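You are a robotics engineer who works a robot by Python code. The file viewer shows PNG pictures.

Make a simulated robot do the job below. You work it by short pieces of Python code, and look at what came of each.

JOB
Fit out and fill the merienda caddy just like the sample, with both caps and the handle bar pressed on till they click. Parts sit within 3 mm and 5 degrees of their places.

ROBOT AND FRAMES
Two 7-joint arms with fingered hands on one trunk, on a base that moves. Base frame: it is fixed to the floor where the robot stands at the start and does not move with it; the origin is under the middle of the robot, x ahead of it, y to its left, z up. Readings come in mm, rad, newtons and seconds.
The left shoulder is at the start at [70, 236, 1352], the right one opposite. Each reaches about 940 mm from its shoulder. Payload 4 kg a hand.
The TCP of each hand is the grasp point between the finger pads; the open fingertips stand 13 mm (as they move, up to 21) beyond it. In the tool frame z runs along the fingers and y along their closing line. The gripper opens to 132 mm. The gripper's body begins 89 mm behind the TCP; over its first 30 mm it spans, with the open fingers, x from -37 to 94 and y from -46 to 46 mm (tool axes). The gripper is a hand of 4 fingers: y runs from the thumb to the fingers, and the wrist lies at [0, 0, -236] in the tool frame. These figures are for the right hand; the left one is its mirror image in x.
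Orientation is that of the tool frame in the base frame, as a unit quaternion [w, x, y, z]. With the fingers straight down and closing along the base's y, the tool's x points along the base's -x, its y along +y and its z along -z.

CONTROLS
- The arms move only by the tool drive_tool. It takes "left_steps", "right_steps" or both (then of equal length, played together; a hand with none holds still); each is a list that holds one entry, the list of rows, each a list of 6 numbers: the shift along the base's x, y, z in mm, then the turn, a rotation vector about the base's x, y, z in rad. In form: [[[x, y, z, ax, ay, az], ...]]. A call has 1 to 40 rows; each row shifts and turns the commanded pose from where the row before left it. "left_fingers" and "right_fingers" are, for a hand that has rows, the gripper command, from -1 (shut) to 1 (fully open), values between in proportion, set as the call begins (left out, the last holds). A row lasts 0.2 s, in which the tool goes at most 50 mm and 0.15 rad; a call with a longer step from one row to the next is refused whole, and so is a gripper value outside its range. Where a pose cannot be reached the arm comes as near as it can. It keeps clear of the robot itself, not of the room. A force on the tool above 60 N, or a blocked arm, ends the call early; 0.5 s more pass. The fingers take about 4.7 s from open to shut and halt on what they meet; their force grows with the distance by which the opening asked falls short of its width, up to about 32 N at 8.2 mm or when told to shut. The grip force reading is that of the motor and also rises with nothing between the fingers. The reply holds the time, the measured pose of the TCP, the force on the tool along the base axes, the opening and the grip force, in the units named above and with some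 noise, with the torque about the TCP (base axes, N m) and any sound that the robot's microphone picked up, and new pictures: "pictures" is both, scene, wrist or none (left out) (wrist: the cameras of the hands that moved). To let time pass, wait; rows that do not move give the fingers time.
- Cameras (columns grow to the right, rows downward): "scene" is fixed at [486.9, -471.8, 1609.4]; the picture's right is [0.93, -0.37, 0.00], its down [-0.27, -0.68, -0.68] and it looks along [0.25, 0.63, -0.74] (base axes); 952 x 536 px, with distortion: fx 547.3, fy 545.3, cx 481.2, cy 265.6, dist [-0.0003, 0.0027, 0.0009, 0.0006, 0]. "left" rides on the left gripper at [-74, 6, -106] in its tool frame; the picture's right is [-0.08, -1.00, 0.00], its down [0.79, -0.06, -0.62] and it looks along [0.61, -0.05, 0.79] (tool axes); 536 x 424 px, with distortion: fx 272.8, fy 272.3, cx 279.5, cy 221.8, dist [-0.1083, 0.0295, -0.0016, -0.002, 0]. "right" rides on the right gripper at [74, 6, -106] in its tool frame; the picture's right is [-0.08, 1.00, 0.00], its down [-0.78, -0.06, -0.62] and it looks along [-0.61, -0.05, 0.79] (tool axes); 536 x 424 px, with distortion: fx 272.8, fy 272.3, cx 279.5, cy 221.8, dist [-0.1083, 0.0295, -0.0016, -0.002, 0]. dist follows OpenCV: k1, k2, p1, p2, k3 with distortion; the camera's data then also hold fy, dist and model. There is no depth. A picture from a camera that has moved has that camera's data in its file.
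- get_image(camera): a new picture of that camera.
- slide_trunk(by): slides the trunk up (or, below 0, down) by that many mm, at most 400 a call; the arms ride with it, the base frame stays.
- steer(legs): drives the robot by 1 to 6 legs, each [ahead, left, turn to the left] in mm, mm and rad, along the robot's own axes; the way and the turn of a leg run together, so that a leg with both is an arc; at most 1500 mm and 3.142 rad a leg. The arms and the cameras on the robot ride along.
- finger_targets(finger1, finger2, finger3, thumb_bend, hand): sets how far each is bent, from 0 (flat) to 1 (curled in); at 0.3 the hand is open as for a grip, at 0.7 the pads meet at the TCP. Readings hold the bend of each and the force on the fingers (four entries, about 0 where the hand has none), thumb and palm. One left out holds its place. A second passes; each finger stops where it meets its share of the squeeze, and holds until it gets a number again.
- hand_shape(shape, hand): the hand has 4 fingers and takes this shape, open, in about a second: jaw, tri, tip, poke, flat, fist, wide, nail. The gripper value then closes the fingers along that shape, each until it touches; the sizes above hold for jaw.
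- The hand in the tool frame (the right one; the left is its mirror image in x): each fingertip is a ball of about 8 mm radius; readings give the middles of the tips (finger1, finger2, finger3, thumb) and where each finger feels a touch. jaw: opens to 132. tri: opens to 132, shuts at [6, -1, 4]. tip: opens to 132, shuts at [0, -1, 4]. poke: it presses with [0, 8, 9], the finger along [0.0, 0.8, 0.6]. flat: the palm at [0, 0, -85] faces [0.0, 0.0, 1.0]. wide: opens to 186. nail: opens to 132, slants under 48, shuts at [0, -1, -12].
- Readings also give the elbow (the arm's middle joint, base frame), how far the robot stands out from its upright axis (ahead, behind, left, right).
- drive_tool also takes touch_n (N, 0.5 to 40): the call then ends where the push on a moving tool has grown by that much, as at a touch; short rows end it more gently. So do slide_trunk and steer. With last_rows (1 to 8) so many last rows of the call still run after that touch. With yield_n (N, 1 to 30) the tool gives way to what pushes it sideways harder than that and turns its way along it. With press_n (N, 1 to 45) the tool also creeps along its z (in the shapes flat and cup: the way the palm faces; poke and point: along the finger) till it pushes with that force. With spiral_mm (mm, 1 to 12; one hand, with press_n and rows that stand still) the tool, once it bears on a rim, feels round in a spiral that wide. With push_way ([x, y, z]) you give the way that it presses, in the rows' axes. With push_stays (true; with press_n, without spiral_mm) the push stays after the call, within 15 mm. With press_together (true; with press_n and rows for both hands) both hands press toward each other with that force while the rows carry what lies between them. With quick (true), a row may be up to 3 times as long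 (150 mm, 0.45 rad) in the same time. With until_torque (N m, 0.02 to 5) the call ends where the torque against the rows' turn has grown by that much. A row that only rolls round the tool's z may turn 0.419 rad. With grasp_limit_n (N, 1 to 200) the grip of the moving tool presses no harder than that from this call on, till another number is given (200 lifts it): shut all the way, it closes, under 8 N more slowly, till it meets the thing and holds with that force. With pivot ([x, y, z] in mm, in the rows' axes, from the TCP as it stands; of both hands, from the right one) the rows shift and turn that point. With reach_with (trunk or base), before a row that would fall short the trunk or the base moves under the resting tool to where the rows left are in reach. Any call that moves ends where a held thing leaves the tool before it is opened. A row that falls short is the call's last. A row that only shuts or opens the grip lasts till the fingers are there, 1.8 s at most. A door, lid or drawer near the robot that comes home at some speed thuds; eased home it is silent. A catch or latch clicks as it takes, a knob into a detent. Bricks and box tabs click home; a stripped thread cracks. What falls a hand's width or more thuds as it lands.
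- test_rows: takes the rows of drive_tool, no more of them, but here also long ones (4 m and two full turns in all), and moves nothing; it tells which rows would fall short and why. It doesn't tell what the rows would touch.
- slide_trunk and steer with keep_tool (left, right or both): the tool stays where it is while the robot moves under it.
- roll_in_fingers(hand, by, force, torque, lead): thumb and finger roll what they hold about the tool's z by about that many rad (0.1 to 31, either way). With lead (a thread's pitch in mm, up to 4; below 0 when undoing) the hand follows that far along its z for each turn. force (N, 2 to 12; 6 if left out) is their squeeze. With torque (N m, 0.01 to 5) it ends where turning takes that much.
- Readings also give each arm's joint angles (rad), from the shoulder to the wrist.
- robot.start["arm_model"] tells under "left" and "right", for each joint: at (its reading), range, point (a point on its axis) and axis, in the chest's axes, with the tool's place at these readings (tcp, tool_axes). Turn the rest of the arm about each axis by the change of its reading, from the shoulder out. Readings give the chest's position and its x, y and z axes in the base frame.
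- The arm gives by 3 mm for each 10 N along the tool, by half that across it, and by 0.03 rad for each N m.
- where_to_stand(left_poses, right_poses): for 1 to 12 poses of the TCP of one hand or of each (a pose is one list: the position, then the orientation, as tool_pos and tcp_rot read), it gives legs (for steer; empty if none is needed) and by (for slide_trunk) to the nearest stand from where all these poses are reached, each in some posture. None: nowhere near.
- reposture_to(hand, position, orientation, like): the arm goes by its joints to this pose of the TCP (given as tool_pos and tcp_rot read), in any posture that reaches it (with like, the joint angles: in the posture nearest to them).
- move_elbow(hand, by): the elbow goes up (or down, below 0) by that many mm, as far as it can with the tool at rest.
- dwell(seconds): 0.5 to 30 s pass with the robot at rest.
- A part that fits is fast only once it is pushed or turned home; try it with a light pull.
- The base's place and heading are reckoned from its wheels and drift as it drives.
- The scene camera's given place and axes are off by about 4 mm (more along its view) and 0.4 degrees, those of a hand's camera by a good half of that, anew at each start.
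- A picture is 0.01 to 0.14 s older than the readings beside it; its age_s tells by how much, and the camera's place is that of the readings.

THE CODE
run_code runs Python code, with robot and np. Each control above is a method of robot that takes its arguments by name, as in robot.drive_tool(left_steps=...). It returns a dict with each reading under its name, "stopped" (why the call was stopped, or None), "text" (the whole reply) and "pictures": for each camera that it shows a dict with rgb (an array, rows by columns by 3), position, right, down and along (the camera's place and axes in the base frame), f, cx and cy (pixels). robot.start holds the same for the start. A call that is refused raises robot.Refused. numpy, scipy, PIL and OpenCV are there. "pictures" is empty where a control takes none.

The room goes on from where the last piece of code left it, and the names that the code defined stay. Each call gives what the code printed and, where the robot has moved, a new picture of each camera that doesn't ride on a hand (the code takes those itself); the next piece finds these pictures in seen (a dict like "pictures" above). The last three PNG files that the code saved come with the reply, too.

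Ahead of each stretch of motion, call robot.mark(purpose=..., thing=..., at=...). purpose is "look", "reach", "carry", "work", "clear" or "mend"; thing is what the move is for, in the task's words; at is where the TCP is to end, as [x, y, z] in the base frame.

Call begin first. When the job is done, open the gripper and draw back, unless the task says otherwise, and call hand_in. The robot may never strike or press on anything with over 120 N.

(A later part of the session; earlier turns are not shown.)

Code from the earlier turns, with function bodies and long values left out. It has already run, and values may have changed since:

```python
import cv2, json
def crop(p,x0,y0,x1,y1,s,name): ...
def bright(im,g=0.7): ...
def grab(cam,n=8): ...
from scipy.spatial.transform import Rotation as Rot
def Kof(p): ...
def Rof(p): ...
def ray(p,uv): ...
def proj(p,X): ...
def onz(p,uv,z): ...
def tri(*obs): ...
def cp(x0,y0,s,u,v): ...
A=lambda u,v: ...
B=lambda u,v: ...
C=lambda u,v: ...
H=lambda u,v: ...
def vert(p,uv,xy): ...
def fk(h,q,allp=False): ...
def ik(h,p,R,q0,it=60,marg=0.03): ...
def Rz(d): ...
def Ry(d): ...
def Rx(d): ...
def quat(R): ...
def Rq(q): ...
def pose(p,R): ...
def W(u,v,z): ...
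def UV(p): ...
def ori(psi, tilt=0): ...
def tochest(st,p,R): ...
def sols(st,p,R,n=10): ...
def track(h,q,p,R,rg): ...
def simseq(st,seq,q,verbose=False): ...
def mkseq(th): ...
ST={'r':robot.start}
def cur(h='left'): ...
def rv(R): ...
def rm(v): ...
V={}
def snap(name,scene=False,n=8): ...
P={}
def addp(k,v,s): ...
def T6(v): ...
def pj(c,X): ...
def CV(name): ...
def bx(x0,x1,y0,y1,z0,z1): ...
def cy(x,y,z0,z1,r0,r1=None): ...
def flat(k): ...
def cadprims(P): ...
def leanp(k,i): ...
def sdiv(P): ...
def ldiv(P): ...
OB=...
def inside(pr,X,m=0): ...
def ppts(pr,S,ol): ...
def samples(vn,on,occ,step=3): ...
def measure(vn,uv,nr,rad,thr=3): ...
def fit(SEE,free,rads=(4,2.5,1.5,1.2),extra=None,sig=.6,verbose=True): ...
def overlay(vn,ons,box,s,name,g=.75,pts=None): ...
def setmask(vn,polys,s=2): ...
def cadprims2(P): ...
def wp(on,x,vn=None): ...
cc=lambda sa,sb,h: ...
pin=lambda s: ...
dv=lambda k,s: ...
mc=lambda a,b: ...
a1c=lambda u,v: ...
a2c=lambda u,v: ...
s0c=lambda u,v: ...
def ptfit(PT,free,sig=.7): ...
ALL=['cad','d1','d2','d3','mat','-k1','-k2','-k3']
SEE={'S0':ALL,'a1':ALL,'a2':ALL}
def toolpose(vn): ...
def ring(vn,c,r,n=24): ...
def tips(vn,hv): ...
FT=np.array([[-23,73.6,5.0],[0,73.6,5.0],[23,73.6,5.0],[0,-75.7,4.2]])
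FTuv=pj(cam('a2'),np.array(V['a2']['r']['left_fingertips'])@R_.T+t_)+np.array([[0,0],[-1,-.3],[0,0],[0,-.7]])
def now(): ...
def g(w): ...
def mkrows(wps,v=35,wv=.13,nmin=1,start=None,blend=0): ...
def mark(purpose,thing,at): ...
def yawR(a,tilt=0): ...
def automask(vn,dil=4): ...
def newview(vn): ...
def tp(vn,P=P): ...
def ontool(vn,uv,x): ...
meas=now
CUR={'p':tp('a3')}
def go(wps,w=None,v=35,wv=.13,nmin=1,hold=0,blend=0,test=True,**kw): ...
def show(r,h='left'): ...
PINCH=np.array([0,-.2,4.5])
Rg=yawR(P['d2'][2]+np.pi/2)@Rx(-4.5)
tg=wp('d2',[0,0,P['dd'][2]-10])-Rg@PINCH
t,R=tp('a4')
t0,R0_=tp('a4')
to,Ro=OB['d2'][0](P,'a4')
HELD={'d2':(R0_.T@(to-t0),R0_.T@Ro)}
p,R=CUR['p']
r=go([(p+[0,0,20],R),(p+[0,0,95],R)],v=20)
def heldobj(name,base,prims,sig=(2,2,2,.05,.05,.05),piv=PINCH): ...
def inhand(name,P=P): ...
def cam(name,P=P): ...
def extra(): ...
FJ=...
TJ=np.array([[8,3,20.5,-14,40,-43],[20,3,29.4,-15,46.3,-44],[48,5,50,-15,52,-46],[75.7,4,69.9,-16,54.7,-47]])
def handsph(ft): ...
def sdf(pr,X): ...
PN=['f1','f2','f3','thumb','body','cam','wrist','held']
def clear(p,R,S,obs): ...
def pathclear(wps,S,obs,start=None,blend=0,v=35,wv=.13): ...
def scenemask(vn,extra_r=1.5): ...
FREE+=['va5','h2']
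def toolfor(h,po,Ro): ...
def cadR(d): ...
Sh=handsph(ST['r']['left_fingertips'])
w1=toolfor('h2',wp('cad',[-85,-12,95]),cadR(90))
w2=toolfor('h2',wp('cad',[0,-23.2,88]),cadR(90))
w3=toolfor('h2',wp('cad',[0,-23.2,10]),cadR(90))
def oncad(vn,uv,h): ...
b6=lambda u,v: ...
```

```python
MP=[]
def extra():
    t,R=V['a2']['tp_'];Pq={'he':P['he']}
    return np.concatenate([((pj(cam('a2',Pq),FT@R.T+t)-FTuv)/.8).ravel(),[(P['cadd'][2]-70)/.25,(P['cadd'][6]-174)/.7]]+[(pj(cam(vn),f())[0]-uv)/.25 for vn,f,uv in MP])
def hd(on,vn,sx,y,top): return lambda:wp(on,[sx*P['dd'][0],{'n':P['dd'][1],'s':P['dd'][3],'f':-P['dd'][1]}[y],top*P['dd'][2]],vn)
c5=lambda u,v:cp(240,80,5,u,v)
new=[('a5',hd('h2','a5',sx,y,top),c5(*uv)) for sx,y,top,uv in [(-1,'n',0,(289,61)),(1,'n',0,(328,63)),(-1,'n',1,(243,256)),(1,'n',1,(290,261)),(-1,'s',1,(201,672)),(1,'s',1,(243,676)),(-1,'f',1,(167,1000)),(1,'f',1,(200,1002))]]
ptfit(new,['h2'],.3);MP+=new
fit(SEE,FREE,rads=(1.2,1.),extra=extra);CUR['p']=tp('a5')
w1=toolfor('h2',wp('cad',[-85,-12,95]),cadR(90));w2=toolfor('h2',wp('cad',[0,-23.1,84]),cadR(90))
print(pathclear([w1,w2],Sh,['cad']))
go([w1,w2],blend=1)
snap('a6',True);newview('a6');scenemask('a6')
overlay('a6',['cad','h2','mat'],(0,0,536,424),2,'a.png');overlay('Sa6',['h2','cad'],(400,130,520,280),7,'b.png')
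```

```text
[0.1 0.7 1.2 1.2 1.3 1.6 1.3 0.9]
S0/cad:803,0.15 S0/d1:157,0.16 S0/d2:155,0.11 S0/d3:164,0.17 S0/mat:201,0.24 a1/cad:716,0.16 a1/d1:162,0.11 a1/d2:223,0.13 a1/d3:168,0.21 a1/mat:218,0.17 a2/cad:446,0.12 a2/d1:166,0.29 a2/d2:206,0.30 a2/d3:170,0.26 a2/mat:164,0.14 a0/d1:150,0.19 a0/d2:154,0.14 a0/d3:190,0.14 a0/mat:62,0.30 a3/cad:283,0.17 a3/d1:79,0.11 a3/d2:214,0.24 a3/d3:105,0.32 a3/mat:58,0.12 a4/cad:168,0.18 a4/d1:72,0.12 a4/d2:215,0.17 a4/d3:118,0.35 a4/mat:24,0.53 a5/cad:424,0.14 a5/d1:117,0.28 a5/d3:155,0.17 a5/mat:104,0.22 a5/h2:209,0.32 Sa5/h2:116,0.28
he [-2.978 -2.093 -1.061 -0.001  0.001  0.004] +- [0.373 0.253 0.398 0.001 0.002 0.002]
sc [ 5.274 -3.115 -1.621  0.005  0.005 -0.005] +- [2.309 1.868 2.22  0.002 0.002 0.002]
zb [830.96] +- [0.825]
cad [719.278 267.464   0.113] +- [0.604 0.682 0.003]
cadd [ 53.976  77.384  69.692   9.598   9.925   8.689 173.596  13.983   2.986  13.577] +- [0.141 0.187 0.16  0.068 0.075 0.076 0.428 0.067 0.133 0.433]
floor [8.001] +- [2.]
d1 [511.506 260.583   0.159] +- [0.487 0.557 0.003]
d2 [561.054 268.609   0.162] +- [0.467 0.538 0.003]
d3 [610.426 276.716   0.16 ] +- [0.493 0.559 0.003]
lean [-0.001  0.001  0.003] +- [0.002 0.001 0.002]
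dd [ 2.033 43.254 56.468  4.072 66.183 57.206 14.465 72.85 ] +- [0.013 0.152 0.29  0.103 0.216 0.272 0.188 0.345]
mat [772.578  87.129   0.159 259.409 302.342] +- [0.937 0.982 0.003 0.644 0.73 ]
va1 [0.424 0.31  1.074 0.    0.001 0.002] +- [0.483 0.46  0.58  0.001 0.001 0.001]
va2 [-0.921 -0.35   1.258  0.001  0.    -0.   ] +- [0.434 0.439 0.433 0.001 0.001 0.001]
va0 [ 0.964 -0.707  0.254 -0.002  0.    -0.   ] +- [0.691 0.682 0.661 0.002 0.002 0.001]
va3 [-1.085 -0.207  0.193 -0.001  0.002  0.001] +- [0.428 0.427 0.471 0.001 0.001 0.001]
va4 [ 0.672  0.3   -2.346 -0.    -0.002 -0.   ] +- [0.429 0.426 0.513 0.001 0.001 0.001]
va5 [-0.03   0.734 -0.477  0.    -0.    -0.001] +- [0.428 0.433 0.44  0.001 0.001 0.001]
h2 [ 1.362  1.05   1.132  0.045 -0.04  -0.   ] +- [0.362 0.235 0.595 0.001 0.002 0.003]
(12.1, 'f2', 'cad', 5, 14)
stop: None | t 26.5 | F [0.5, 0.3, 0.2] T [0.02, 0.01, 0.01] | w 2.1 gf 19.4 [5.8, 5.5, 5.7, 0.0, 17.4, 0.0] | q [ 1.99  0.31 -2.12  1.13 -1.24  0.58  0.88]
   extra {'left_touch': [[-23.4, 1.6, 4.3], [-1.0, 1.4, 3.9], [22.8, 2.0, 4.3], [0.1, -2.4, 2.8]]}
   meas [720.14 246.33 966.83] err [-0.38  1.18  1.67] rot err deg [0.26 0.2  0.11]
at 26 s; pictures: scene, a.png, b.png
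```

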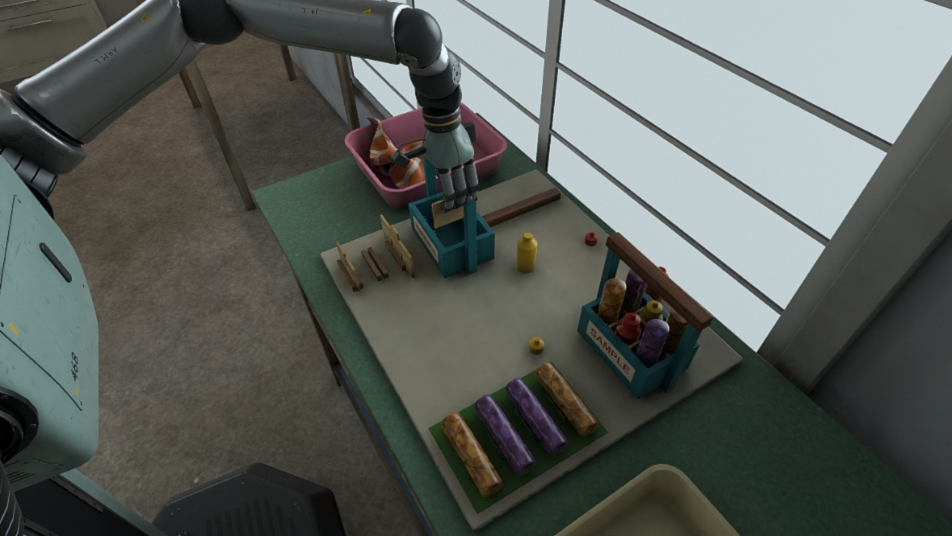

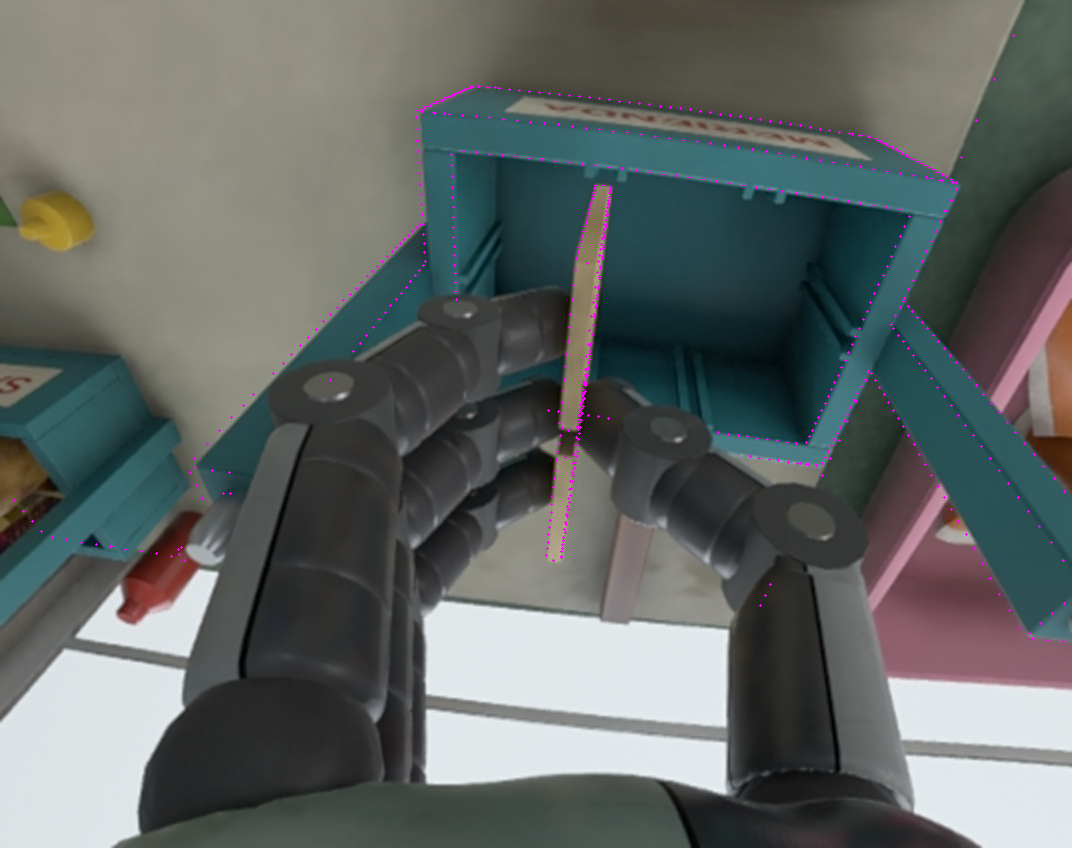

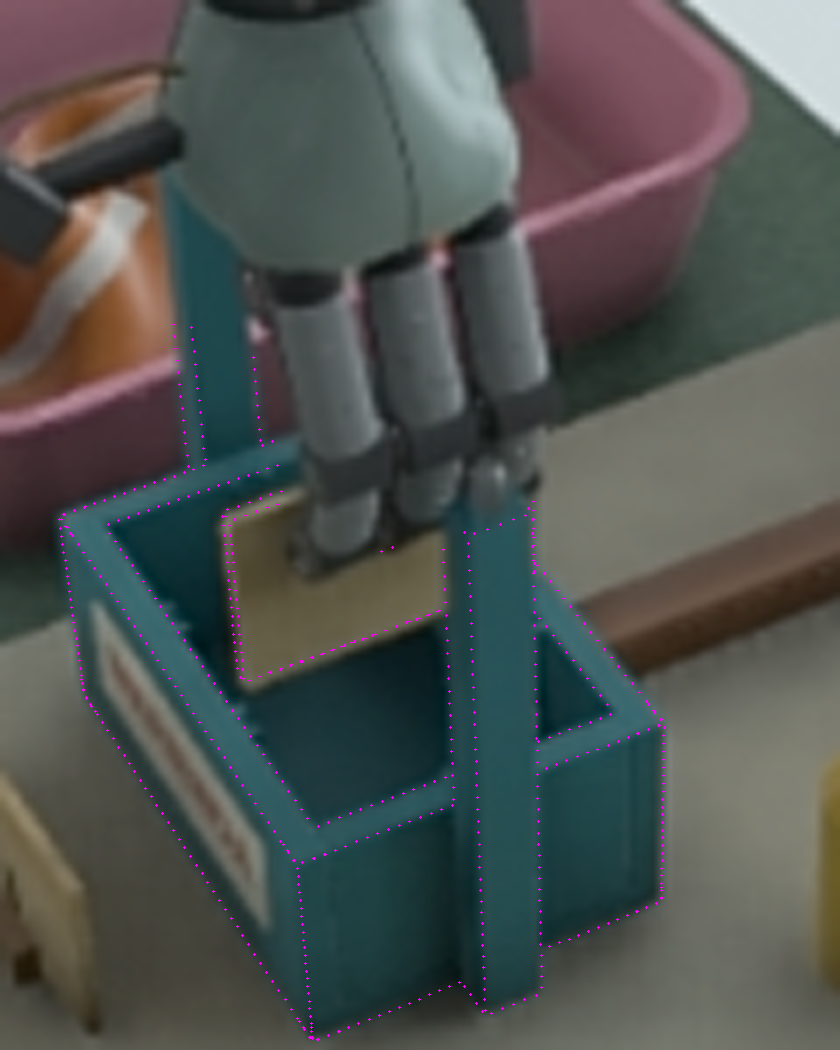

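```python
shutmask=[[(572,280),(415,285),(262,385),(130,800),(435,800),(432,610),(545,510)],[(596,372),(630,372),(870,500),(920,800),(720,800),(715,590),(590,465)]]
for vn in ['a5','a6']:
    m=V[vn]['mask'].copy();setmask(vn,shutmask);V[vn]['mask']|=m
SEE['a6']=['cad','h2'];SEE['Sa6']=['h2','-cad'];FREE+=['va6']
del MP[4:6]
fit({'a6':['cad','-h2']},['va6'],rads=(3,2),verbose=False)
fit({k:SEE[k] for k in ['a5','Sa5','a6','Sa6']},['h2'],rads=(2,1.5),extra=extra,verbose=False)
fit(SEE,FREE,rads=(1.2,1.,1.),extra=extra);CUR['p']=tp('a6')
def relcad(on,vn):
    t,R=OB[on][0](P,vn);tc,Rc=OB['cad'][0](P,vn);return Rc.T@(t-tc),Rot.from_matrix(Rc.T@R).as_euler('zyx',degrees=True)
print(relcad('h2','a6'))
overlay('a6',['cad','h2'],(240,60,350,290),5,'a.png');overlay('Sa6',['h2','cad'],(420,185,480,245),14,'b.png');overlay('a4',ALL,(250,80,350,290),5,'c.png')
```

```text
S0/cad:798,0.15 S0/d1:161,0.19 S0/d2:159,0.11 S0/d3:163,0.15 S0/mat:204,0.22 a1/cad:711,0.17 a1/d1:171,0.13 a1/d2:228,0.14 a1/d3:166,0.24 a1/mat:219,0.18 a2/cad:445,0.13 a2/d1:165,0.19 a2/d2:207,0.27 a2/d3:170,0.22 a2/mat:162,0.15 a0/d1:150,0.14 a0/d2:156,0.12 a0/d3:194,0.14 a0/mat:54,0.22 a3/cad:283,0.18 a3/d1:79,0.14 a3/d2:217,0.21 a3/d3:105,0.34 a3/mat:58,0.13 a4/cad:167,0.20 a4/d1:75,0.10 a4/d2:218,0.15 a4/d3:119,0.38 a4/mat:24,0.55 a5/cad:394,0.14 a5/d1:116,0.20 a5/d3:144,0.17 a5/mat:104,0.18 a5/h2:209,0.27 Sa5/h2:119,0.28 a6/cad:476,0.13 a6/h2:212,0.27 Sa6/h2:128,0.32
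he [-2.976 -2.063 -1.119 -0.002  0.001  0.005] +- [0.346 0.241 0.382 0.001 0.002 0.002]
sc [ 5.785 -4.47  -0.243  0.006  0.006 -0.005] +- [2.141 1.718 2.036 0.001 0.002 0.002]
zb [831.] +- [0.779]
cad [719.134 267.899   0.114] +- [0.523 0.554 0.002]
cadd [ 53.905  77.274  69.708   9.626   9.936   8.77  173.481  13.986   2.905  13.768] +- [0.129 0.171 0.154 0.055 0.062 0.06  0.367 0.064 0.128 0.353]
floor [7.999] +- [2.]
d1 [511.497 260.739   0.159] +- [0.446 0.52  0.003]
d2 [561.057 268.781   0.163] +- [0.418 0.486 0.002]
d3 [610.422 276.912   0.161] +- [0.436 0.483 0.002]
lean [0.003 0.001 0.002] +- [0.002 0.001 0.002]
dd [ 2.039 43.352 57.059  2.654 66.245 57.372 14.633 73.106] +- [0.013 0.138 0.256 0.125 0.207 0.264 0.182 0.341]
mat [772.385  87.853   0.16  259.142 301.957] +- [0.846 0.819 0.002 0.608 0.678]
va1 [0.547 0.43  0.791 0.    0.001 0.002] +- [0.456 0.435 0.551 0.001 0.001 0.001]
va2 [-0.798 -0.202  1.157  0.001  0.001 -0.   ] +- [0.404 0.412 0.402 0.001 0.001 0.001]
va0 [ 0.663 -0.679  0.434 -0.002  0.     0.   ] +- [0.652 0.666 0.65  0.002 0.002 0.001]
va3 [-1.011 -0.048  0.211 -0.001  0.003  0.001] +- [0.396 0.399 0.434 0.001 0.001 0.001]
va4 [ 0.704  0.446 -2.282 -0.    -0.002 -0.   ] +- [0.398 0.398 0.471 0.001 0.001 0.001]
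va5 [ 0.063  0.85  -0.478  0.     0.    -0.001] +- [0.398 0.406 0.408 0.001 0.001 0.001]
h2 [ 1.466  0.966  1.778  0.047 -0.04  -0.002] +- [0.331 0.22  0.545 0.001 0.002 0.002]
va6 [-0.148 -0.742  0.123  0.001  0.    -0.001] +- [0.533 0.598 0.416 0.001 0.001 0.001]
(array([  0.28, -22.95,  84.13]), array([90.17,  0.18,  0.51]))
at 26 s; pictures: a.png, b.png, c.png
```

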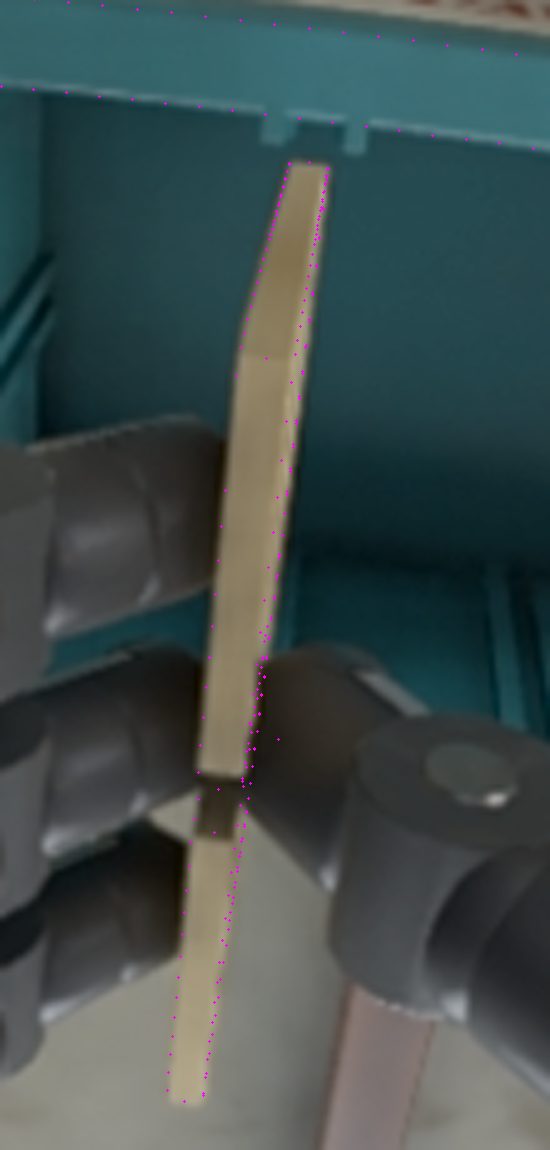

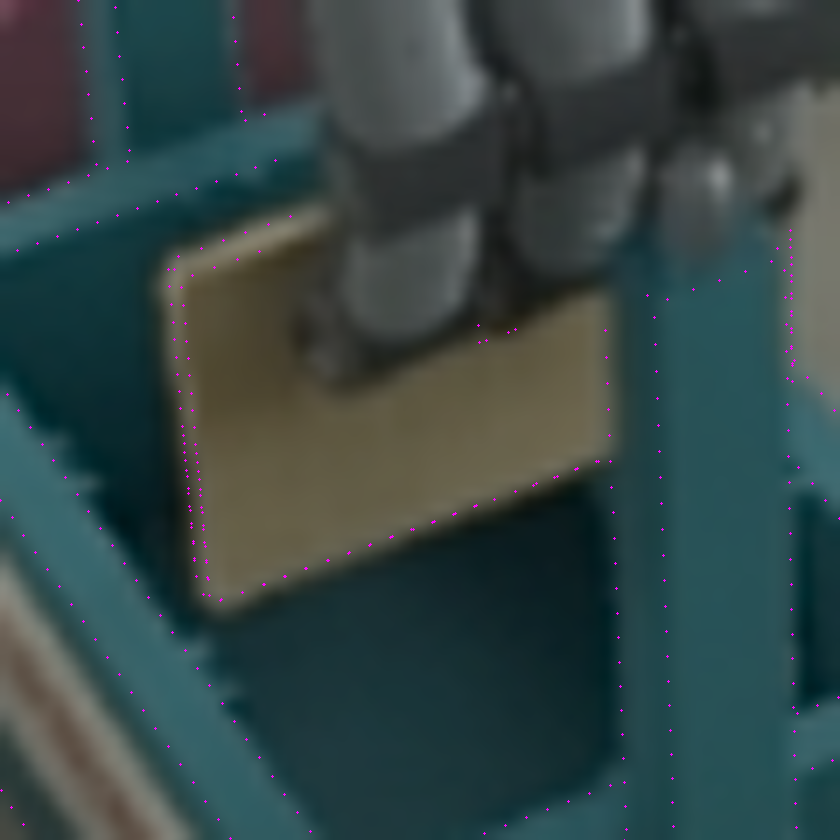

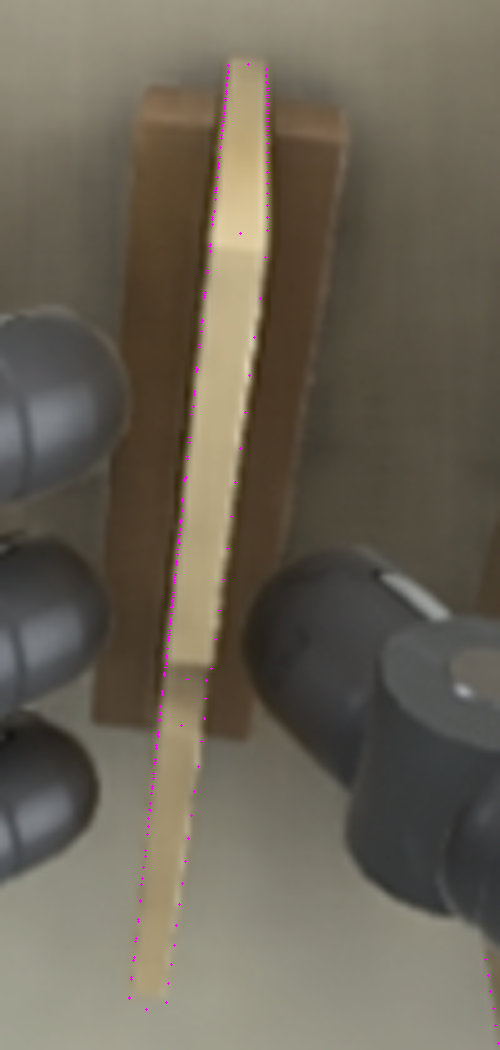

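```python
import inspect
def samples(vn,on,occ,step=2.5):
    c=cam(vn);t,R=OB[on][0](P,vn);prs=OB[on][1](P);ol=R.T@(c[0]-t);out=[];Hh,Ww=c[2]['rgb'].shape[:2]
    oc=[(*OB[o2][0](P,vn),OB[o2][1](P)) for o2 in occ if o2!='mat']
    def ilen(pr,a,b): u=pj(c,ppts(pr,np.array([a,b],float),ol)@R.T+t);return np.linalg.norm(u[0]-u[1])
    for i,pr in enumerate(prs):
        S=[np.zeros((0,3))];S2=[np.zeros((0,3))]
        if pr[0]=='b':
            for ax in range(3):
                Ln=pr[2][ax]-pr[1][ax]
                if Ln<2:continue
                o1,o2=[a for a in range(3) if a!=ax]
                for s1 in (0,1):
                    for s2 in (0,1):
                        a=np.zeros(3);a[o1]=s1;a[o2]=s2;b=a.copy();b[ax]=1;il=ilen(pr,a,b)
                        if il<4:continue
                        n=int(np.clip(il/step,3,30));e=min(.4,2/il);f=np.linspace(e,1-e,n)
                        s=np.zeros((n,3));s[:,ax]=f;s[:,o1]=s1;s[:,o2]=s2;X=ppts(pr,s,ol);cnt=np.zeros(n)
                        for e1 in (-1,1):
                            for e2 in (-1,1):
                                Y=X.copy();Y[:,o1]+=e1*.004;Y[:,o2]+=e2*.004;cnt+=np.any([inside(q,Y) for q in prs],0)
                        s=s[cnt==1];s2_=s.copy();s2_[:,ax]+=.01;S.append(s);S2.append(s2_)
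        else:
            x,y,z0,z1,r0,r1=pr[1];sc_=c[2]['f']/np.linalg.norm(ol-[x,y,z0])
            for f,r_,e in ((0,r0,-1),(1,r1,1)):
                n=int(np.clip(6.28*r_*sc_/step,8,48));s=np.c_[np.arange(n)*2*np.pi/n,np.full(n,f),np.zeros(n)];S.append(s);S2.append(s+[.01,0,0])
            rc=r0+(r1-r0)*(ol[2]-z0)/(z1-z0)
            if abs(rc)<np.hypot(ol[0]-x,ol[1]-y):
              for sd in (-1,1):
                n=int(np.clip(ilen(pr,[0,0,sd],[0,1,sd])/step*1.5,1,40));s=np.c_[np.zeros(n),(np.arange(n)+.5)/n,np.full(n,sd)];S.append(s);S2.append(s+[0,.01,0])
        S=np.vstack(S);S2=np.vstack(S2)
        if len(S)==0:continue
        X=ppts(pr,S,ol)@R.T+t;X2=ppts(pr,S2,ol)@R.T+t
        d=c[0]-X;D=np.linalg.norm(d,axis=1);d/=D[:,None];ts=np.r_[.3,.6,np.arange(1,20,1.),np.arange(20,220,2.5)];Y=X[:,None]+d[:,None]*np.minimum(ts[None,:],D[:,None])[...,None];ok=np.ones(len(S),bool)
        for t2,R2,qs in oc:
            Yl=(Y-t2)@R2
            for q in qs: ok&=~inside(q,Yl,-.02).any(1)
        uv=pj(c,X);tg=pj(c,X2)-uv;tg/=np.linalg.norm(tg,axis=1)[:,None]+1e-12;qc=(X-c[0])@c[1].T
        ok&=(uv[:,0]>3)&(uv[:,0]<Ww-4)&(uv[:,1]>3)&(uv[:,1]<Hh-4)&(qc[:,2]>10)
        mk=c[2].get('mask')
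        if mk is not None: ok&=~mk[np.clip(uv[:,1].round(),0,Hh-1).astype(int),np.clip(uv[:,0].round(),0,Ww-1).astype(int)]
        if ok.any(): out.append((i,S[ok],uv[ok],np.c_[-tg[:,1],tg[:,0]][ok]))
    return out
GAM=[1.0]
def measure(vn,uv,nr,rad,thr=3):
    p=V[vn]
    if p.get('gam')!=GAM[0]: p['lin']=(p['rgb'].astype(np.float32)/255)**GAM[0];p['gam']=GAM[0]
    ts=np.arange(-rad-1,rad+1.01,.25);tg=np.c_[nr[:,1],-nr[:,0]];pr=0
    for k in (-1,0,1):
        q=uv[:,None]+nr[:,None]*ts[None,:,None]+k*tg[:,None]
        pr=pr+cv2.remap(p['lin'],q[...,0].astype(np.float32),q[...,1].astype(np.float32),cv2.INTER_CUBIC,borderMode=cv2.BORDER_REPLICATE)/3
    m=np.maximum(pr.mean((1,2)),1e-3);pr=pr*(255/GAM[0]*m**(1/GAM[0]-1))[:,None,None]
    g=np.linalg.norm(pr[:,4:]-pr[:,:-4],axis=2);tt=ts[2:-2]
    pk=(g[:,1:-1]>=g[:,:-2])&(g[:,1:-1]>=g[:,2:]);scv=np.where(pk,g[:,1:-1]*np.exp(-.5*(tt[1:-1]/rad)**2),0)
    j=scv.argmax(1)+1;ii=np.arange(len(uv));a,b,c=g[ii,j-1],g[ii,j],g[ii,j+1]
    off=tt[j]+.25*np.clip(.5*(a-c)/(a-2*b+c-1e-9),-1,1)
    w=np.where(scv.max(1)>thr,np.minimum(1,b/20),0)
    return uv+nr*off[:,None],w
MP+=[('a4',hd('d2','a4',sx,y,top),c5(*uv)) for sx,y,top,uv in [(0,'n',0,(248,59)),(0,'n',1,(239,249)),(0,'s',1,(189,664)),(0,'f',1,(150,999))]]
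for gm in (1.0,2.2):
    GAM[0]=gm;fit(SEE,FREE,rads=(1.5,1.2,1.),extra=extra);print(relcad('h2','a6'),np.array([np.linalg.norm(pj(cam(vn),f())[0]-uv) for vn,f,uv in MP]))
```

```text
S0/cad:470,0.17 S0/d1:68,0.21 S0/d2:63,0.22 S0/d3:73,0.15 S0/mat:156,0.26 a1/cad:500,0.20 a1/d1:70,0.17 a1/d2:107,0.39 a1/d3:92,0.13 a1/mat:172,0.16 a2/cad:352,0.15 a2/d1:127,0.31 a2/d2:169,0.26 a2/d3:132,0.20 a2/mat:128,0.15 a0/d1:73,0.20 a0/d2:81,0.36 a0/d3:128,0.19 a0/mat:40,0.22 a3/cad:279,0.18 a3/d1:91,0.29 a3/d2:250,0.22 a3/d3:107,0.18 a3/mat:46,0.08 a4/cad:103,0.54 a4/d1:56,0.38 a4/d2:92,0.38 a4/d3:78,0.36 a4/mat:6,0.87 a5/cad:330,0.15 a5/d1:92,0.24 a5/d3:119,0.16 a5/mat:80,0.31 a5/h2:286,0.27 Sa5/h2:52,0.22 a6/cad:405,0.16 a6/h2:290,0.26 Sa6/h2:55,0.67
he [-2.769 -2.25  -1.162 -0.     0.002  0.005] +- [0.355 0.245 0.383 0.001 0.002 0.002]
sc [ 3.405 -6.697  1.48   0.008  0.005 -0.007] +- [2.331 2.15  2.169 0.002 0.002 0.002]
zb [831.257] +- [0.782]
cad [717.999 267.951   0.113] +- [0.534 0.557 0.002]
cadd [ 53.712  77.092  69.878   9.614   9.906   8.707 173.501  13.946   3.083  13.866] +- [0.139 0.18  0.161 0.065 0.068 0.068 0.365 0.068 0.161 0.442]
floor [8.] +- [2.]
d1 [510.818 262.465   0.163] +- [0.462 0.531 0.003]
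d2 [559.782 269.022   0.155] +- [0.421 0.491 0.003]
d3 [609.46 277.43   0.16] +- [0.444 0.493 0.003]
lean [0.    0.01  0.003] +- [0.003 0.001 0.002]
dd [ 1.999 41.786 58.064  4.002 65.671 57.263 14.031 73.199] +- [0.014 0.15  0.324 0.089 0.229 0.348 0.153 0.364]
mat [770.7    88.384   0.159 258.661 301.08 ] +- [0.883 0.847 0.003 0.643 0.721]
va1 [0.151 0.552 0.592 0.001 0.002 0.002] +- [0.474 0.45  0.575 0.001 0.001 0.001]
va2 [-1.418 -0.087  1.274  0.001  0.002 -0.001] +- [0.407 0.417 0.406 0.001 0.001 0.001]
va0 [ 0.519 -0.79   0.469 -0.002  0.    -0.001] +- [0.669 0.683 0.685 0.002 0.002 0.001]
va3 [-1.77  -0.001  0.668 -0.001  0.005  0.001] +- [0.398 0.401 0.436 0.001 0.001 0.001]
va4 [ 4.309  0.316 -2.973 -0.004 -0.006  0.002] +- [0.401 0.401 0.483 0.001 0.001 0.001]
va5 [-0.709  0.779 -0.254  0.002  0.001 -0.001] +- [0.401 0.412 0.41  0.001 0.001 0.001]
h2 [-0.737  0.973  0.119  0.046 -0.027 -0.002] +- [0.338 0.224 0.551 0.001 0.002 0.002]
va6 [-0.999 -0.761  0.176  0.002  0.002 -0.001] +- [0.536 0.602 0.424 0.001 0.001 0.001]
(array([ -1.19, -22.91,  85.5 ]), array([90.22, -0.46,  0.49])) [0.27 0.45 1.1  0.67 0.51 0.39 1.52 1.42 0.32 0.93]
S0/cad:472,0.13 S0/d1:66,0.21 S0/d2:63,0.30 S0/d3:70,0.12 S0/mat:173,0.27 a1/cad:493,0.20 a1/d1:68,0.15 a1/d2:107,0.41 a1/d3:89,0.14 a1/mat:174,0.14 a2/cad:347,0.15 a2/d1:124,0.28 a2/d2:168,0.23 a2/d3:127,0.11 a2/mat:130,0.24 a0/d1:74,0.18 a0/d2:80,0.30 a0/d3:128,0.18 a0/mat:50,0.23 a3/cad:277,0.20 a3/d1:91,0.20 a3/d2:246,0.19 a3/d3:110,0.15 a3/mat:46,0.11 a4/cad:110,0.62 a4/d1:58,0.40 a4/d2:92,0.50 a4/d3:80,0.38 a4/mat:8,0.26 a5/cad:329,0.15 a5/d1:98,0.21 a5/d3:115,0.13 a5/mat:82,0.37 a5/h2:286,0.28 Sa5/h2:51,0.23 a6/cad:407,0.19 a6/h2:290,0.26 Sa6/h2:56,0.38
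he [-2.825 -2.164 -1.165 -0.001  0.002  0.004] +- [0.353 0.244 0.383 0.001 0.002 0.002]
sc [ 1.29  -5.34   3.461  0.006  0.003 -0.008] +- [2.325 2.105 2.156 0.002 0.002 0.002]
zb [831.543] +- [0.783]
cad [717.957 267.984   0.112] +- [0.534 0.557 0.002]
cadd [ 53.716  76.916  70.031   9.431   9.626   8.606 173.442  14.147   2.673  13.579] +- [0.138 0.18  0.161 0.068 0.069 0.061 0.365 0.069 0.154 0.4  ]
floor [7.999] +- [2.]
d1 [511.063 262.754   0.162] +- [0.462 0.53  0.003]
d2 [559.913 269.255   0.155] +- [0.421 0.489 0.003]
d3 [609.6   276.674   0.159] +- [0.444 0.501 0.003]
lean [0.001 0.009 0.004] +- [0.003 0.001 0.002]
dd [ 1.911 41.664 58.309  4.036 66.49  57.337 14.854 73.19 ] +- [0.014 0.147 0.308 0.086 0.243 0.341 0.195 0.362]
mat [770.523  89.011   0.158 258.116 300.191] +- [0.876 0.848 0.003 0.64  0.72 ]
va1 [0.06  0.549 0.186 0.001 0.002 0.002] +- [0.475 0.451 0.572 0.001 0.001 0.001]
va2 [-1.319 -0.135  1.18   0.001  0.002 -0.001] +- [0.406 0.417 0.406 0.001 0.001 0.001]
va0 [ 0.329 -0.987  0.605 -0.002 -0.    -0.001] +- [0.668 0.682 0.69  0.002 0.002 0.001]
va3 [-1.66   0.01   0.801 -0.001  0.005  0.   ] +- [0.398 0.401 0.435 0.001 0.001 0.001]
va4 [ 4.369  0.371 -2.743 -0.004 -0.007  0.004] +- [0.401 0.401 0.482 0.001 0.001 0.001]
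va5 [-0.662  0.799 -0.255  0.001  0.001 -0.002] +- [0.4   0.411 0.409 0.001 0.001 0.001]
h2 [-0.836  0.94   0.226  0.046 -0.026 -0.001] +- [0.337 0.223 0.542 0.001 0.002 0.002]
va6 [-1.029 -0.609  0.186  0.001  0.001 -0.002] +- [0.536 0.602 0.424 0.001 0.001 0.001]
(array([ -1.14, -22.82,  85.11]), array([90.21, -0.56,  0.43])) [0.4  0.55 0.79 0.5  0.47 0.24 1.58 1.16 0.4  0.95]
at 26 s; pictures: none, as the robot has not moved
```

```python
MP[-4:]=[(vn,f,(uv[0]+10,uv[1])) for vn,f,uv in MP[-4:]]
for k,v in dict(he=[-2.976,-2.063,-1.119,-.002,.001,.005],sc=[5.785,-4.47,-.243,.006,.006,-.005],zb=[831],cad=[719.134,267.899,.114],d1=[511.497,260.739,.159],d2=[561.057,268.781,.163],d3=[610.422,276.912,.161],lean=[.003,.001,.002],dd=[2.04,43.2,57,2.65,66.25,57.3,14.6,73.1],mat=[772.385,87.853,.16,259.142,301.957],
  va1=[.547,.43,.791,0,.001,.002],va2=[-.798,-.202,1.157,.001,.001,0],va0=[.663,-.679,.434,-.002,0,0],va3=[-1.011,-.048,.211,-.001,.003,.001],va4=[.704,.446,-2.282,0,-.002,0],va5=[.063,.85,-.478,0,0,-.001],va6=[-.148,-.742,.123,.001,0,-.001],h2=[1.466,.966,1.778,.047,-.04,-.002]).items():P[k]=np.array(v,float)
for gm in (1.0,2.2):
    GAM[0]=gm;fit(SEE,FREE,rads=(2,1.5,1.2,1.),extra=extra);print(relcad('h2','a6'),np.array([np.linalg.norm(pj(cam(vn),f())[0]-uv) for vn,f,uv in MP]))
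```

```text
S0/cad:470,0.18 S0/d1:67,0.19 S0/d2:63,0.19 S0/d3:73,0.14 S0/mat:158,0.27 a1/cad:498,0.19 a1/d1:71,0.22 a1/d2:110,0.28 a1/d3:92,0.13 a1/mat:170,0.15 a2/cad:364,0.15 a2/d1:134,0.33 a2/d2:169,0.28 a2/d3:131,0.17 a2/mat:128,0.12 a0/d1:74,0.21 a0/d2:83,0.19 a0/d3:126,0.19 a0/mat:41,0.26 a3/cad:278,0.19 a3/d1:91,0.24 a3/d2:248,0.24 a3/d3:107,0.25 a3/mat:46,0.07 a4/cad:152,0.22 a4/d1:105,0.26 a4/d2:296,0.17 a4/d3:129,0.44 a4/mat:21,0.66 a5/cad:329,0.14 a5/d1:95,0.31 a5/d3:118,0.13 a5/mat:84,0.24 a5/h2:286,0.27 Sa5/h2:51,0.15 a6/cad:406,0.17 a6/h2:294,0.28 Sa6/h2:58,0.35
he [-2.66  -2.249 -1.162 -0.001  0.003  0.005] +- [0.352 0.243 0.383 0.001 0.002 0.002]
sc [ 4.388 -6.775  2.261  0.008  0.006 -0.006] +- [2.319 2.112 2.137 0.002 0.002 0.002]
zb [831.069] +- [0.779]
cad [718.574 268.      0.114] +- [0.529 0.556 0.002]
cadd [ 53.634  77.073  69.966   9.577   9.922   8.639 173.584  13.95    3.119  13.804] +- [0.135 0.176 0.157 0.063 0.069 0.067 0.363 0.066 0.16  0.446]
floor [8.] +- [2.]
d1 [511.5   261.957   0.161] +- [0.453 0.522 0.003]
d2 [560.625 269.453   0.162] +- [0.419 0.482 0.002]
d3 [609.962 277.54    0.16 ] +- [0.439 0.481 0.003]
lean [0.001 0.005 0.005] +- [0.003 0.001 0.002]
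dd [ 2.024 42.377 57.828  4.08  65.652 57.6   14.11  73.268] +- [0.012 0.14  0.274 0.091 0.198 0.289 0.13  0.332]
mat [771.372  88.59    0.159 258.621 300.921] +- [0.876 0.839 0.003 0.637 0.707]
va1 [0.833 0.558 0.358 0.001 0.001 0.002] +- [0.471 0.45  0.567 0.001 0.001 0.001]
va2 [-0.763 -0.156  1.159  0.001  0.001 -0.   ] +- [0.406 0.416 0.405 0.001 0.001 0.001]
va0 [ 0.97  -1.053  0.092 -0.002  0.001 -0.001] +- [0.663 0.679 0.669 0.002 0.002 0.001]
va3 [-1.153 -0.051  0.471 -0.001  0.003  0.001] +- [0.397 0.401 0.433 0.001 0.001 0.001]
va4 [ 0.469  0.568 -1.775 -0.005 -0.     0.   ] +- [0.399 0.4   0.471 0.001 0.001 0.001]
va5 [-0.01   0.818 -0.385  0.002  0.    -0.001] +- [0.4   0.411 0.408 0.001 0.001 0.001]
h2 [ 0.124  0.921  1.02   0.045 -0.03  -0.001] +- [0.332 0.221 0.532 0.001 0.002 0.002]
va6 [-0.301 -0.679  0.037  0.003  0.002 -0.   ] +- [0.536 0.601 0.42  0.001 0.001 0.001]
(array([ -0.34, -22.92,  84.68]), array([90.18, -0.26,  0.49])) [0.24 0.46 1.09 0.71 0.53 0.37 1.22 1.34 0.16 0.69]
S0/cad:473,0.14 S0/d1:68,0.21 S0/d2:63,0.18 S0/d3:72,0.17 S0/mat:172,0.26 a1/cad:494,0.19 a1/d1:70,0.18 a1/d2:110,0.29 a1/d3:89,0.12 a1/mat:174,0.16 a2/cad:347,0.15 a2/d1:130,0.34 a2/d2:166,0.25 a2/d3:127,0.14 a2/mat:128,0.23 a0/d1:76,0.19 a0/d2:81,0.20 a0/d3:129,0.18 a0/mat:46,0.26 a3/cad:277,0.24 a3/d1:92,0.19 a3/d2:243,0.27 a3/d3:107,0.26 a3/mat:46,0.17 a4/cad:150,0.26 a4/d1:105,0.27 a4/d2:299,0.14 a4/d3:132,0.35 a4/mat:22,0.29 a5/cad:327,0.16 a5/d1:95,0.22 a5/d3:118,0.12 a5/mat:80,0.30 a5/h2:287,0.27 Sa5/h2:51,0.18 a6/cad:404,0.18 a6/h2:288,0.26 Sa6/h2:56,0.22
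he [-2.745 -2.191 -1.149 -0.001  0.002  0.005] +- [0.351 0.242 0.383 0.001 0.002 0.002]
sc [ 2.643 -5.337  3.475  0.006  0.004 -0.007] +- [2.314 2.068 2.132 0.002 0.002 0.002]
zb [831.353] +- [0.78]
cad [718.635 268.028   0.112] +- [0.53  0.556 0.002]
cadd [ 53.696  76.938  70.105   9.382   9.63    8.598 173.544  14.149   2.686  13.617] +- [0.135 0.177 0.158 0.067 0.07  0.061 0.365 0.068 0.155 0.403]
floor [8.] +- [2.]
d1 [511.769 262.306   0.16 ] +- [0.454 0.523 0.003]
d2 [560.828 269.691   0.163] +- [0.419 0.481 0.002]
d3 [609.995 277.428   0.159] +- [0.44  0.485 0.003]
lean [0.001 0.003 0.005] +- [0.003 0.001 0.002]
dd [ 1.919 42.15  58.1    4.089 65.725 57.742 14.157 73.268] +- [0.012 0.142 0.271 0.092 0.21  0.287 0.163 0.331]
mat [771.402  89.03    0.159 258.151 300.254] +- [0.871 0.841 0.003 0.634 0.709]
va1 [0.749 0.516 0.169 0.001 0.001 0.002] +- [0.473 0.45  0.567 0.001 0.001 0.001]
va2 [-0.706 -0.159  1.039  0.001  0.    -0.   ] +- [0.405 0.416 0.404 0.001 0.001 0.001]
va0 [ 0.781 -1.171  0.018 -0.002 -0.    -0.   ] +- [0.663 0.677 0.668 0.002 0.002 0.001]
va3 [-1.037 -0.043  0.535 -0.001  0.002  0.001] +- [0.397 0.401 0.433 0.001 0.001 0.001]
va4 [ 0.594  0.549 -1.586 -0.004 -0.     0.   ] +- [0.399 0.4   0.471 0.001 0.001 0.001]
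va5 [ 0.03   0.817 -0.4    0.001 -0.    -0.001] +- [0.4   0.41  0.407 0.001 0.001 0.001]
h2 [-0.136  0.916  0.932  0.045 -0.028 -0.001] +- [0.334 0.221 0.529 0.001 0.002 0.002]
va6 [-0.364 -0.514  0.187  0.002  0.001 -0.001] +- [0.536 0.601 0.422 0.001 0.001 0.001]
(array([ -0.55, -22.81,  84.62]), array([90.19, -0.43,  0.43])) [0.4  0.54 0.78 0.47 0.45 0.22 1.2  1.19 0.08 0.56]
at 26 s; pictures: none, as the robot has not moved
```

```python
GAM[0]=1.4
CUR['p']=tp('a6')
w2=toolfor('h2',wp('cad',[-.3,-23.1,76]),cadR(90));w3=toolfor('h2',wp('cad',[-.3,-23.1,18]),cadR(90));w4=toolfor('h2',wp('cad',[-.3,-23.1,6]),cadR(90))
r=go([w2,w3],v=5,touch_n=3)
if not r['stopped']: r=go([w4],v=1.5,touch_n=2.5)
print(r['text'][:200])
snap('a7',True);newview('a7');V['a7']['mask']=V['a6']['mask'];scenemask('a7')
fit({'a7':['cad','-h2']},['va7'],rads=(4,2,1.2));print(relcad('h2','a7'))
overlay('a7',['cad','h2'],(0,0,536,424),2,'a.png');overlay('Sa7',['h2','cad'],(400,130,520,280),7,'b.png')
```

```text
stop: stopped in row 5 (left hand): the force on the tool changed by as much as was asked; the commanded pose now lies on the row's line, as far along as the tool got | t 28.0 | F [0.0, -0.2, -0.1] T [-0.01, 0.02, 0.01] | w 2.3 gf 19.9 [5.9, 5.9, 6.2, 0.0, 18.5, 0.0] | q [ 1.96  0.32 -2.12  1.12 -1.22  0.56  0.88]
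   extra {'left_touch': [[-23.1, 2.3, 3.6], [0.1, 1.5, 3.0], [22.5, 1.9, 4.1], [-0.3, -2.8, 3.2]], 'stopped in row 5 (left hand)': "the force on the tool changed by as much as was asked; the commanded pose now lies on the row's line, as far along as the tool got"}
   meas [722.09 246.17 950.68] err [ 0.96  0.46 51.25] rot err deg [-0.15 -0.38  0.27]
clock: 28.0
left_tool_pos: [720.9, 246.3, 951.0]
left_tcp_rot: [0.056, 0.997, 0.058, 0.02]
left_wrist_force: [0.0, -0.2, -0.1]
left_torque: [-0.01, 0.02, 0.01]
left_gripper_width: 2.3
left_grasp_force
a7/cad:396,0.18
va7 [-1.114  0.644 -0.708  0.003 -0.001 -0.001] +- [0.068 0.078 0.085 0.001 0.001 0.001]
(array([  1.2 , -22.26,  68.22]), array([90.24, -0.41, -0.02]))
at 28 s; pictures: scene, a.png, b.png
```

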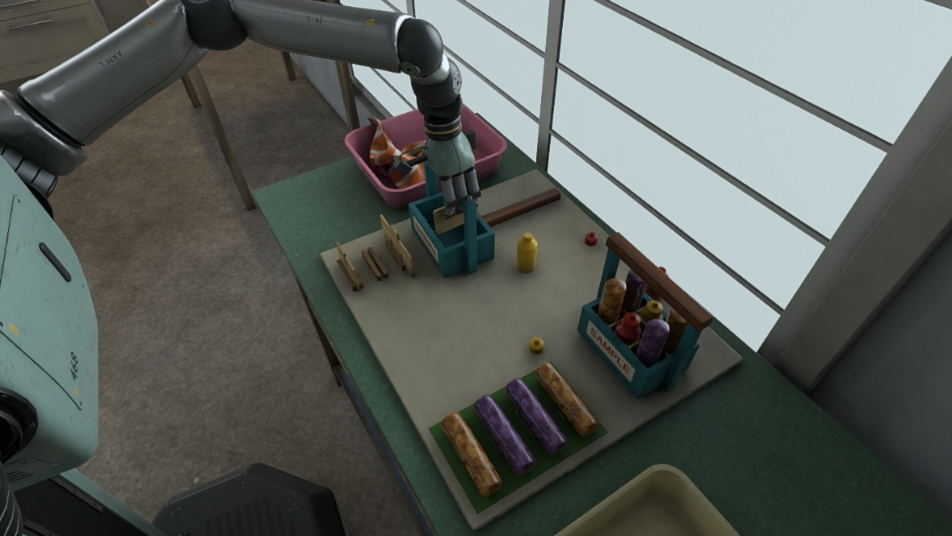

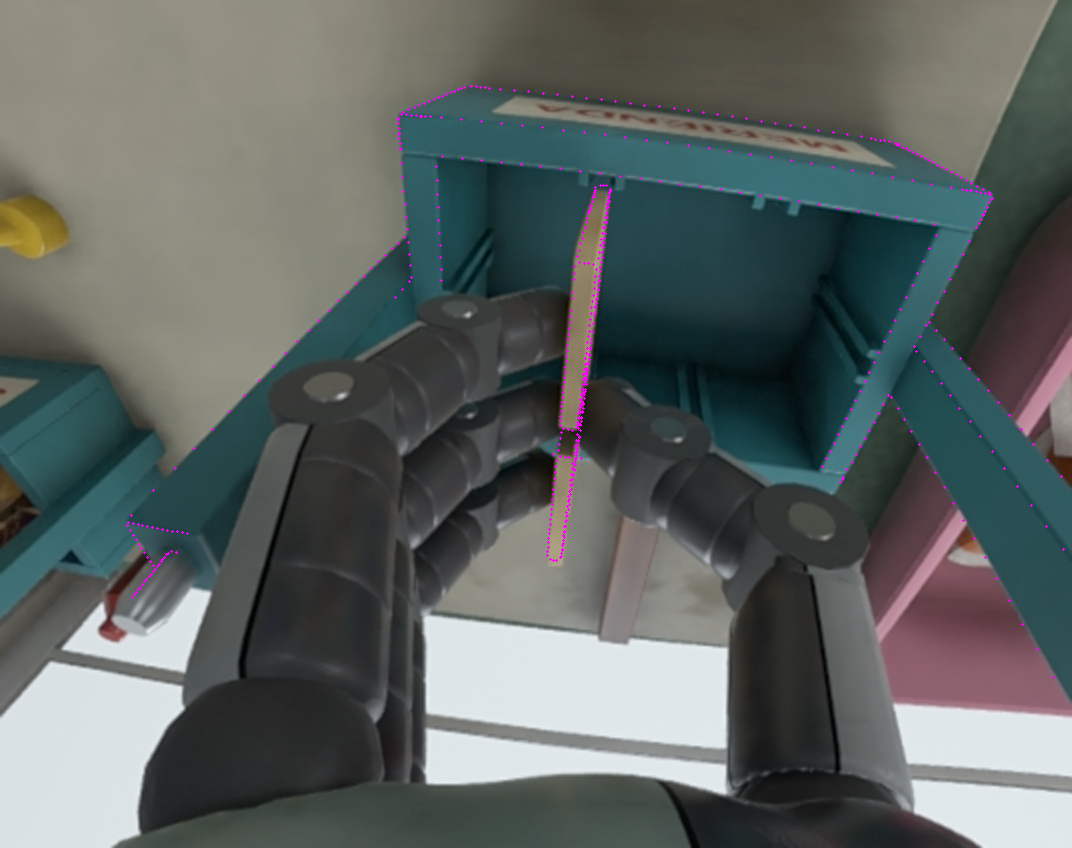

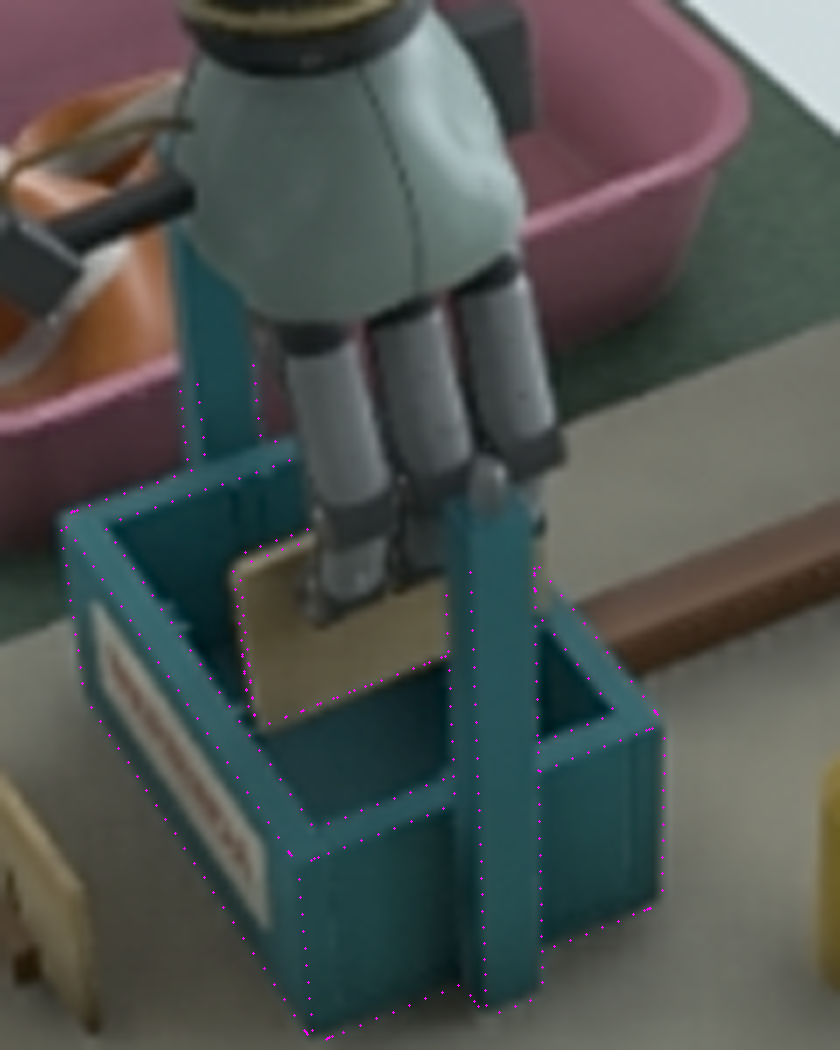

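```python
def shift(a,b,box):
    x0,y0,x1,y1=box;f=lambda v:cv2.cvtColor(V[v]['rgb'][y0:y1,x0:x1],cv2.COLOR_RGB2GRAY).astype(np.float32)
    M=np.eye(2,3,dtype=np.float32);cv2.findTransformECC(f(a),f(b),M,cv2.MOTION_TRANSLATION);return M[:,2]
for v in ['Sa1','Sa2','Sa5','Sa6','Sa7']:print(v,shift('S0',v,(500,170,740,400)),shift('S0',v,(425,238,500,285)))
def relink(name,old): # new in-hand pose after a slip
    a,Ra=inhand(old);heldobj(name,(a,Ra),OB[old][1],sig=(1,1,1,.03,.03,.03),piv=HELD[old][2])
relink('h2b','h2')
fit({'a7':['cad','h2b'],'Sa7':['h2b','-cad']},['va7','h2b'],rads=(2.5,1.5,1.2));print(relcad('h2b','a7'))
overlay('a7',['cad','h2b'],(240,60,350,290),5,'a.png');overlay('Sa7',['h2b','cad'],(420,185,500,255),12,'b.png');overlay('S0',['cad'],(400,130,520,280),7,'c.png')
```

```text
Sa1 [0.01 0.  ] [-0.   -0.02]
Sa2 [-0.01 -0.  ] [-0.03 -0.1 ]
Sa5 [-0.02 -0.  ] [-0.05 -0.1 ]
Sa6 [-0.04 -0.01] [-0.1  -0.17]
Sa7 [-0.04 -0.01] [-0.11 -0.14]
a7/cad:401,0.17 a7/h2b:282,0.25 Sa7/h2b:61,0.38
va7 [-1.143  0.66  -0.73   0.003 -0.001 -0.001] +- [0.062 0.073 0.08  0.001 0.001 0.001]
h2b [ 0.239 -0.058  0.421  0.003  0.034 -0.008] +- [0.192 0.038 0.292 0.001 0.005 0.001]
(array([  2.92, -22.08,  67.8 ]), array([90.9 , -2.29,  0.17]))
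at 28 s; pictures: a.png, b.png, c.png
```

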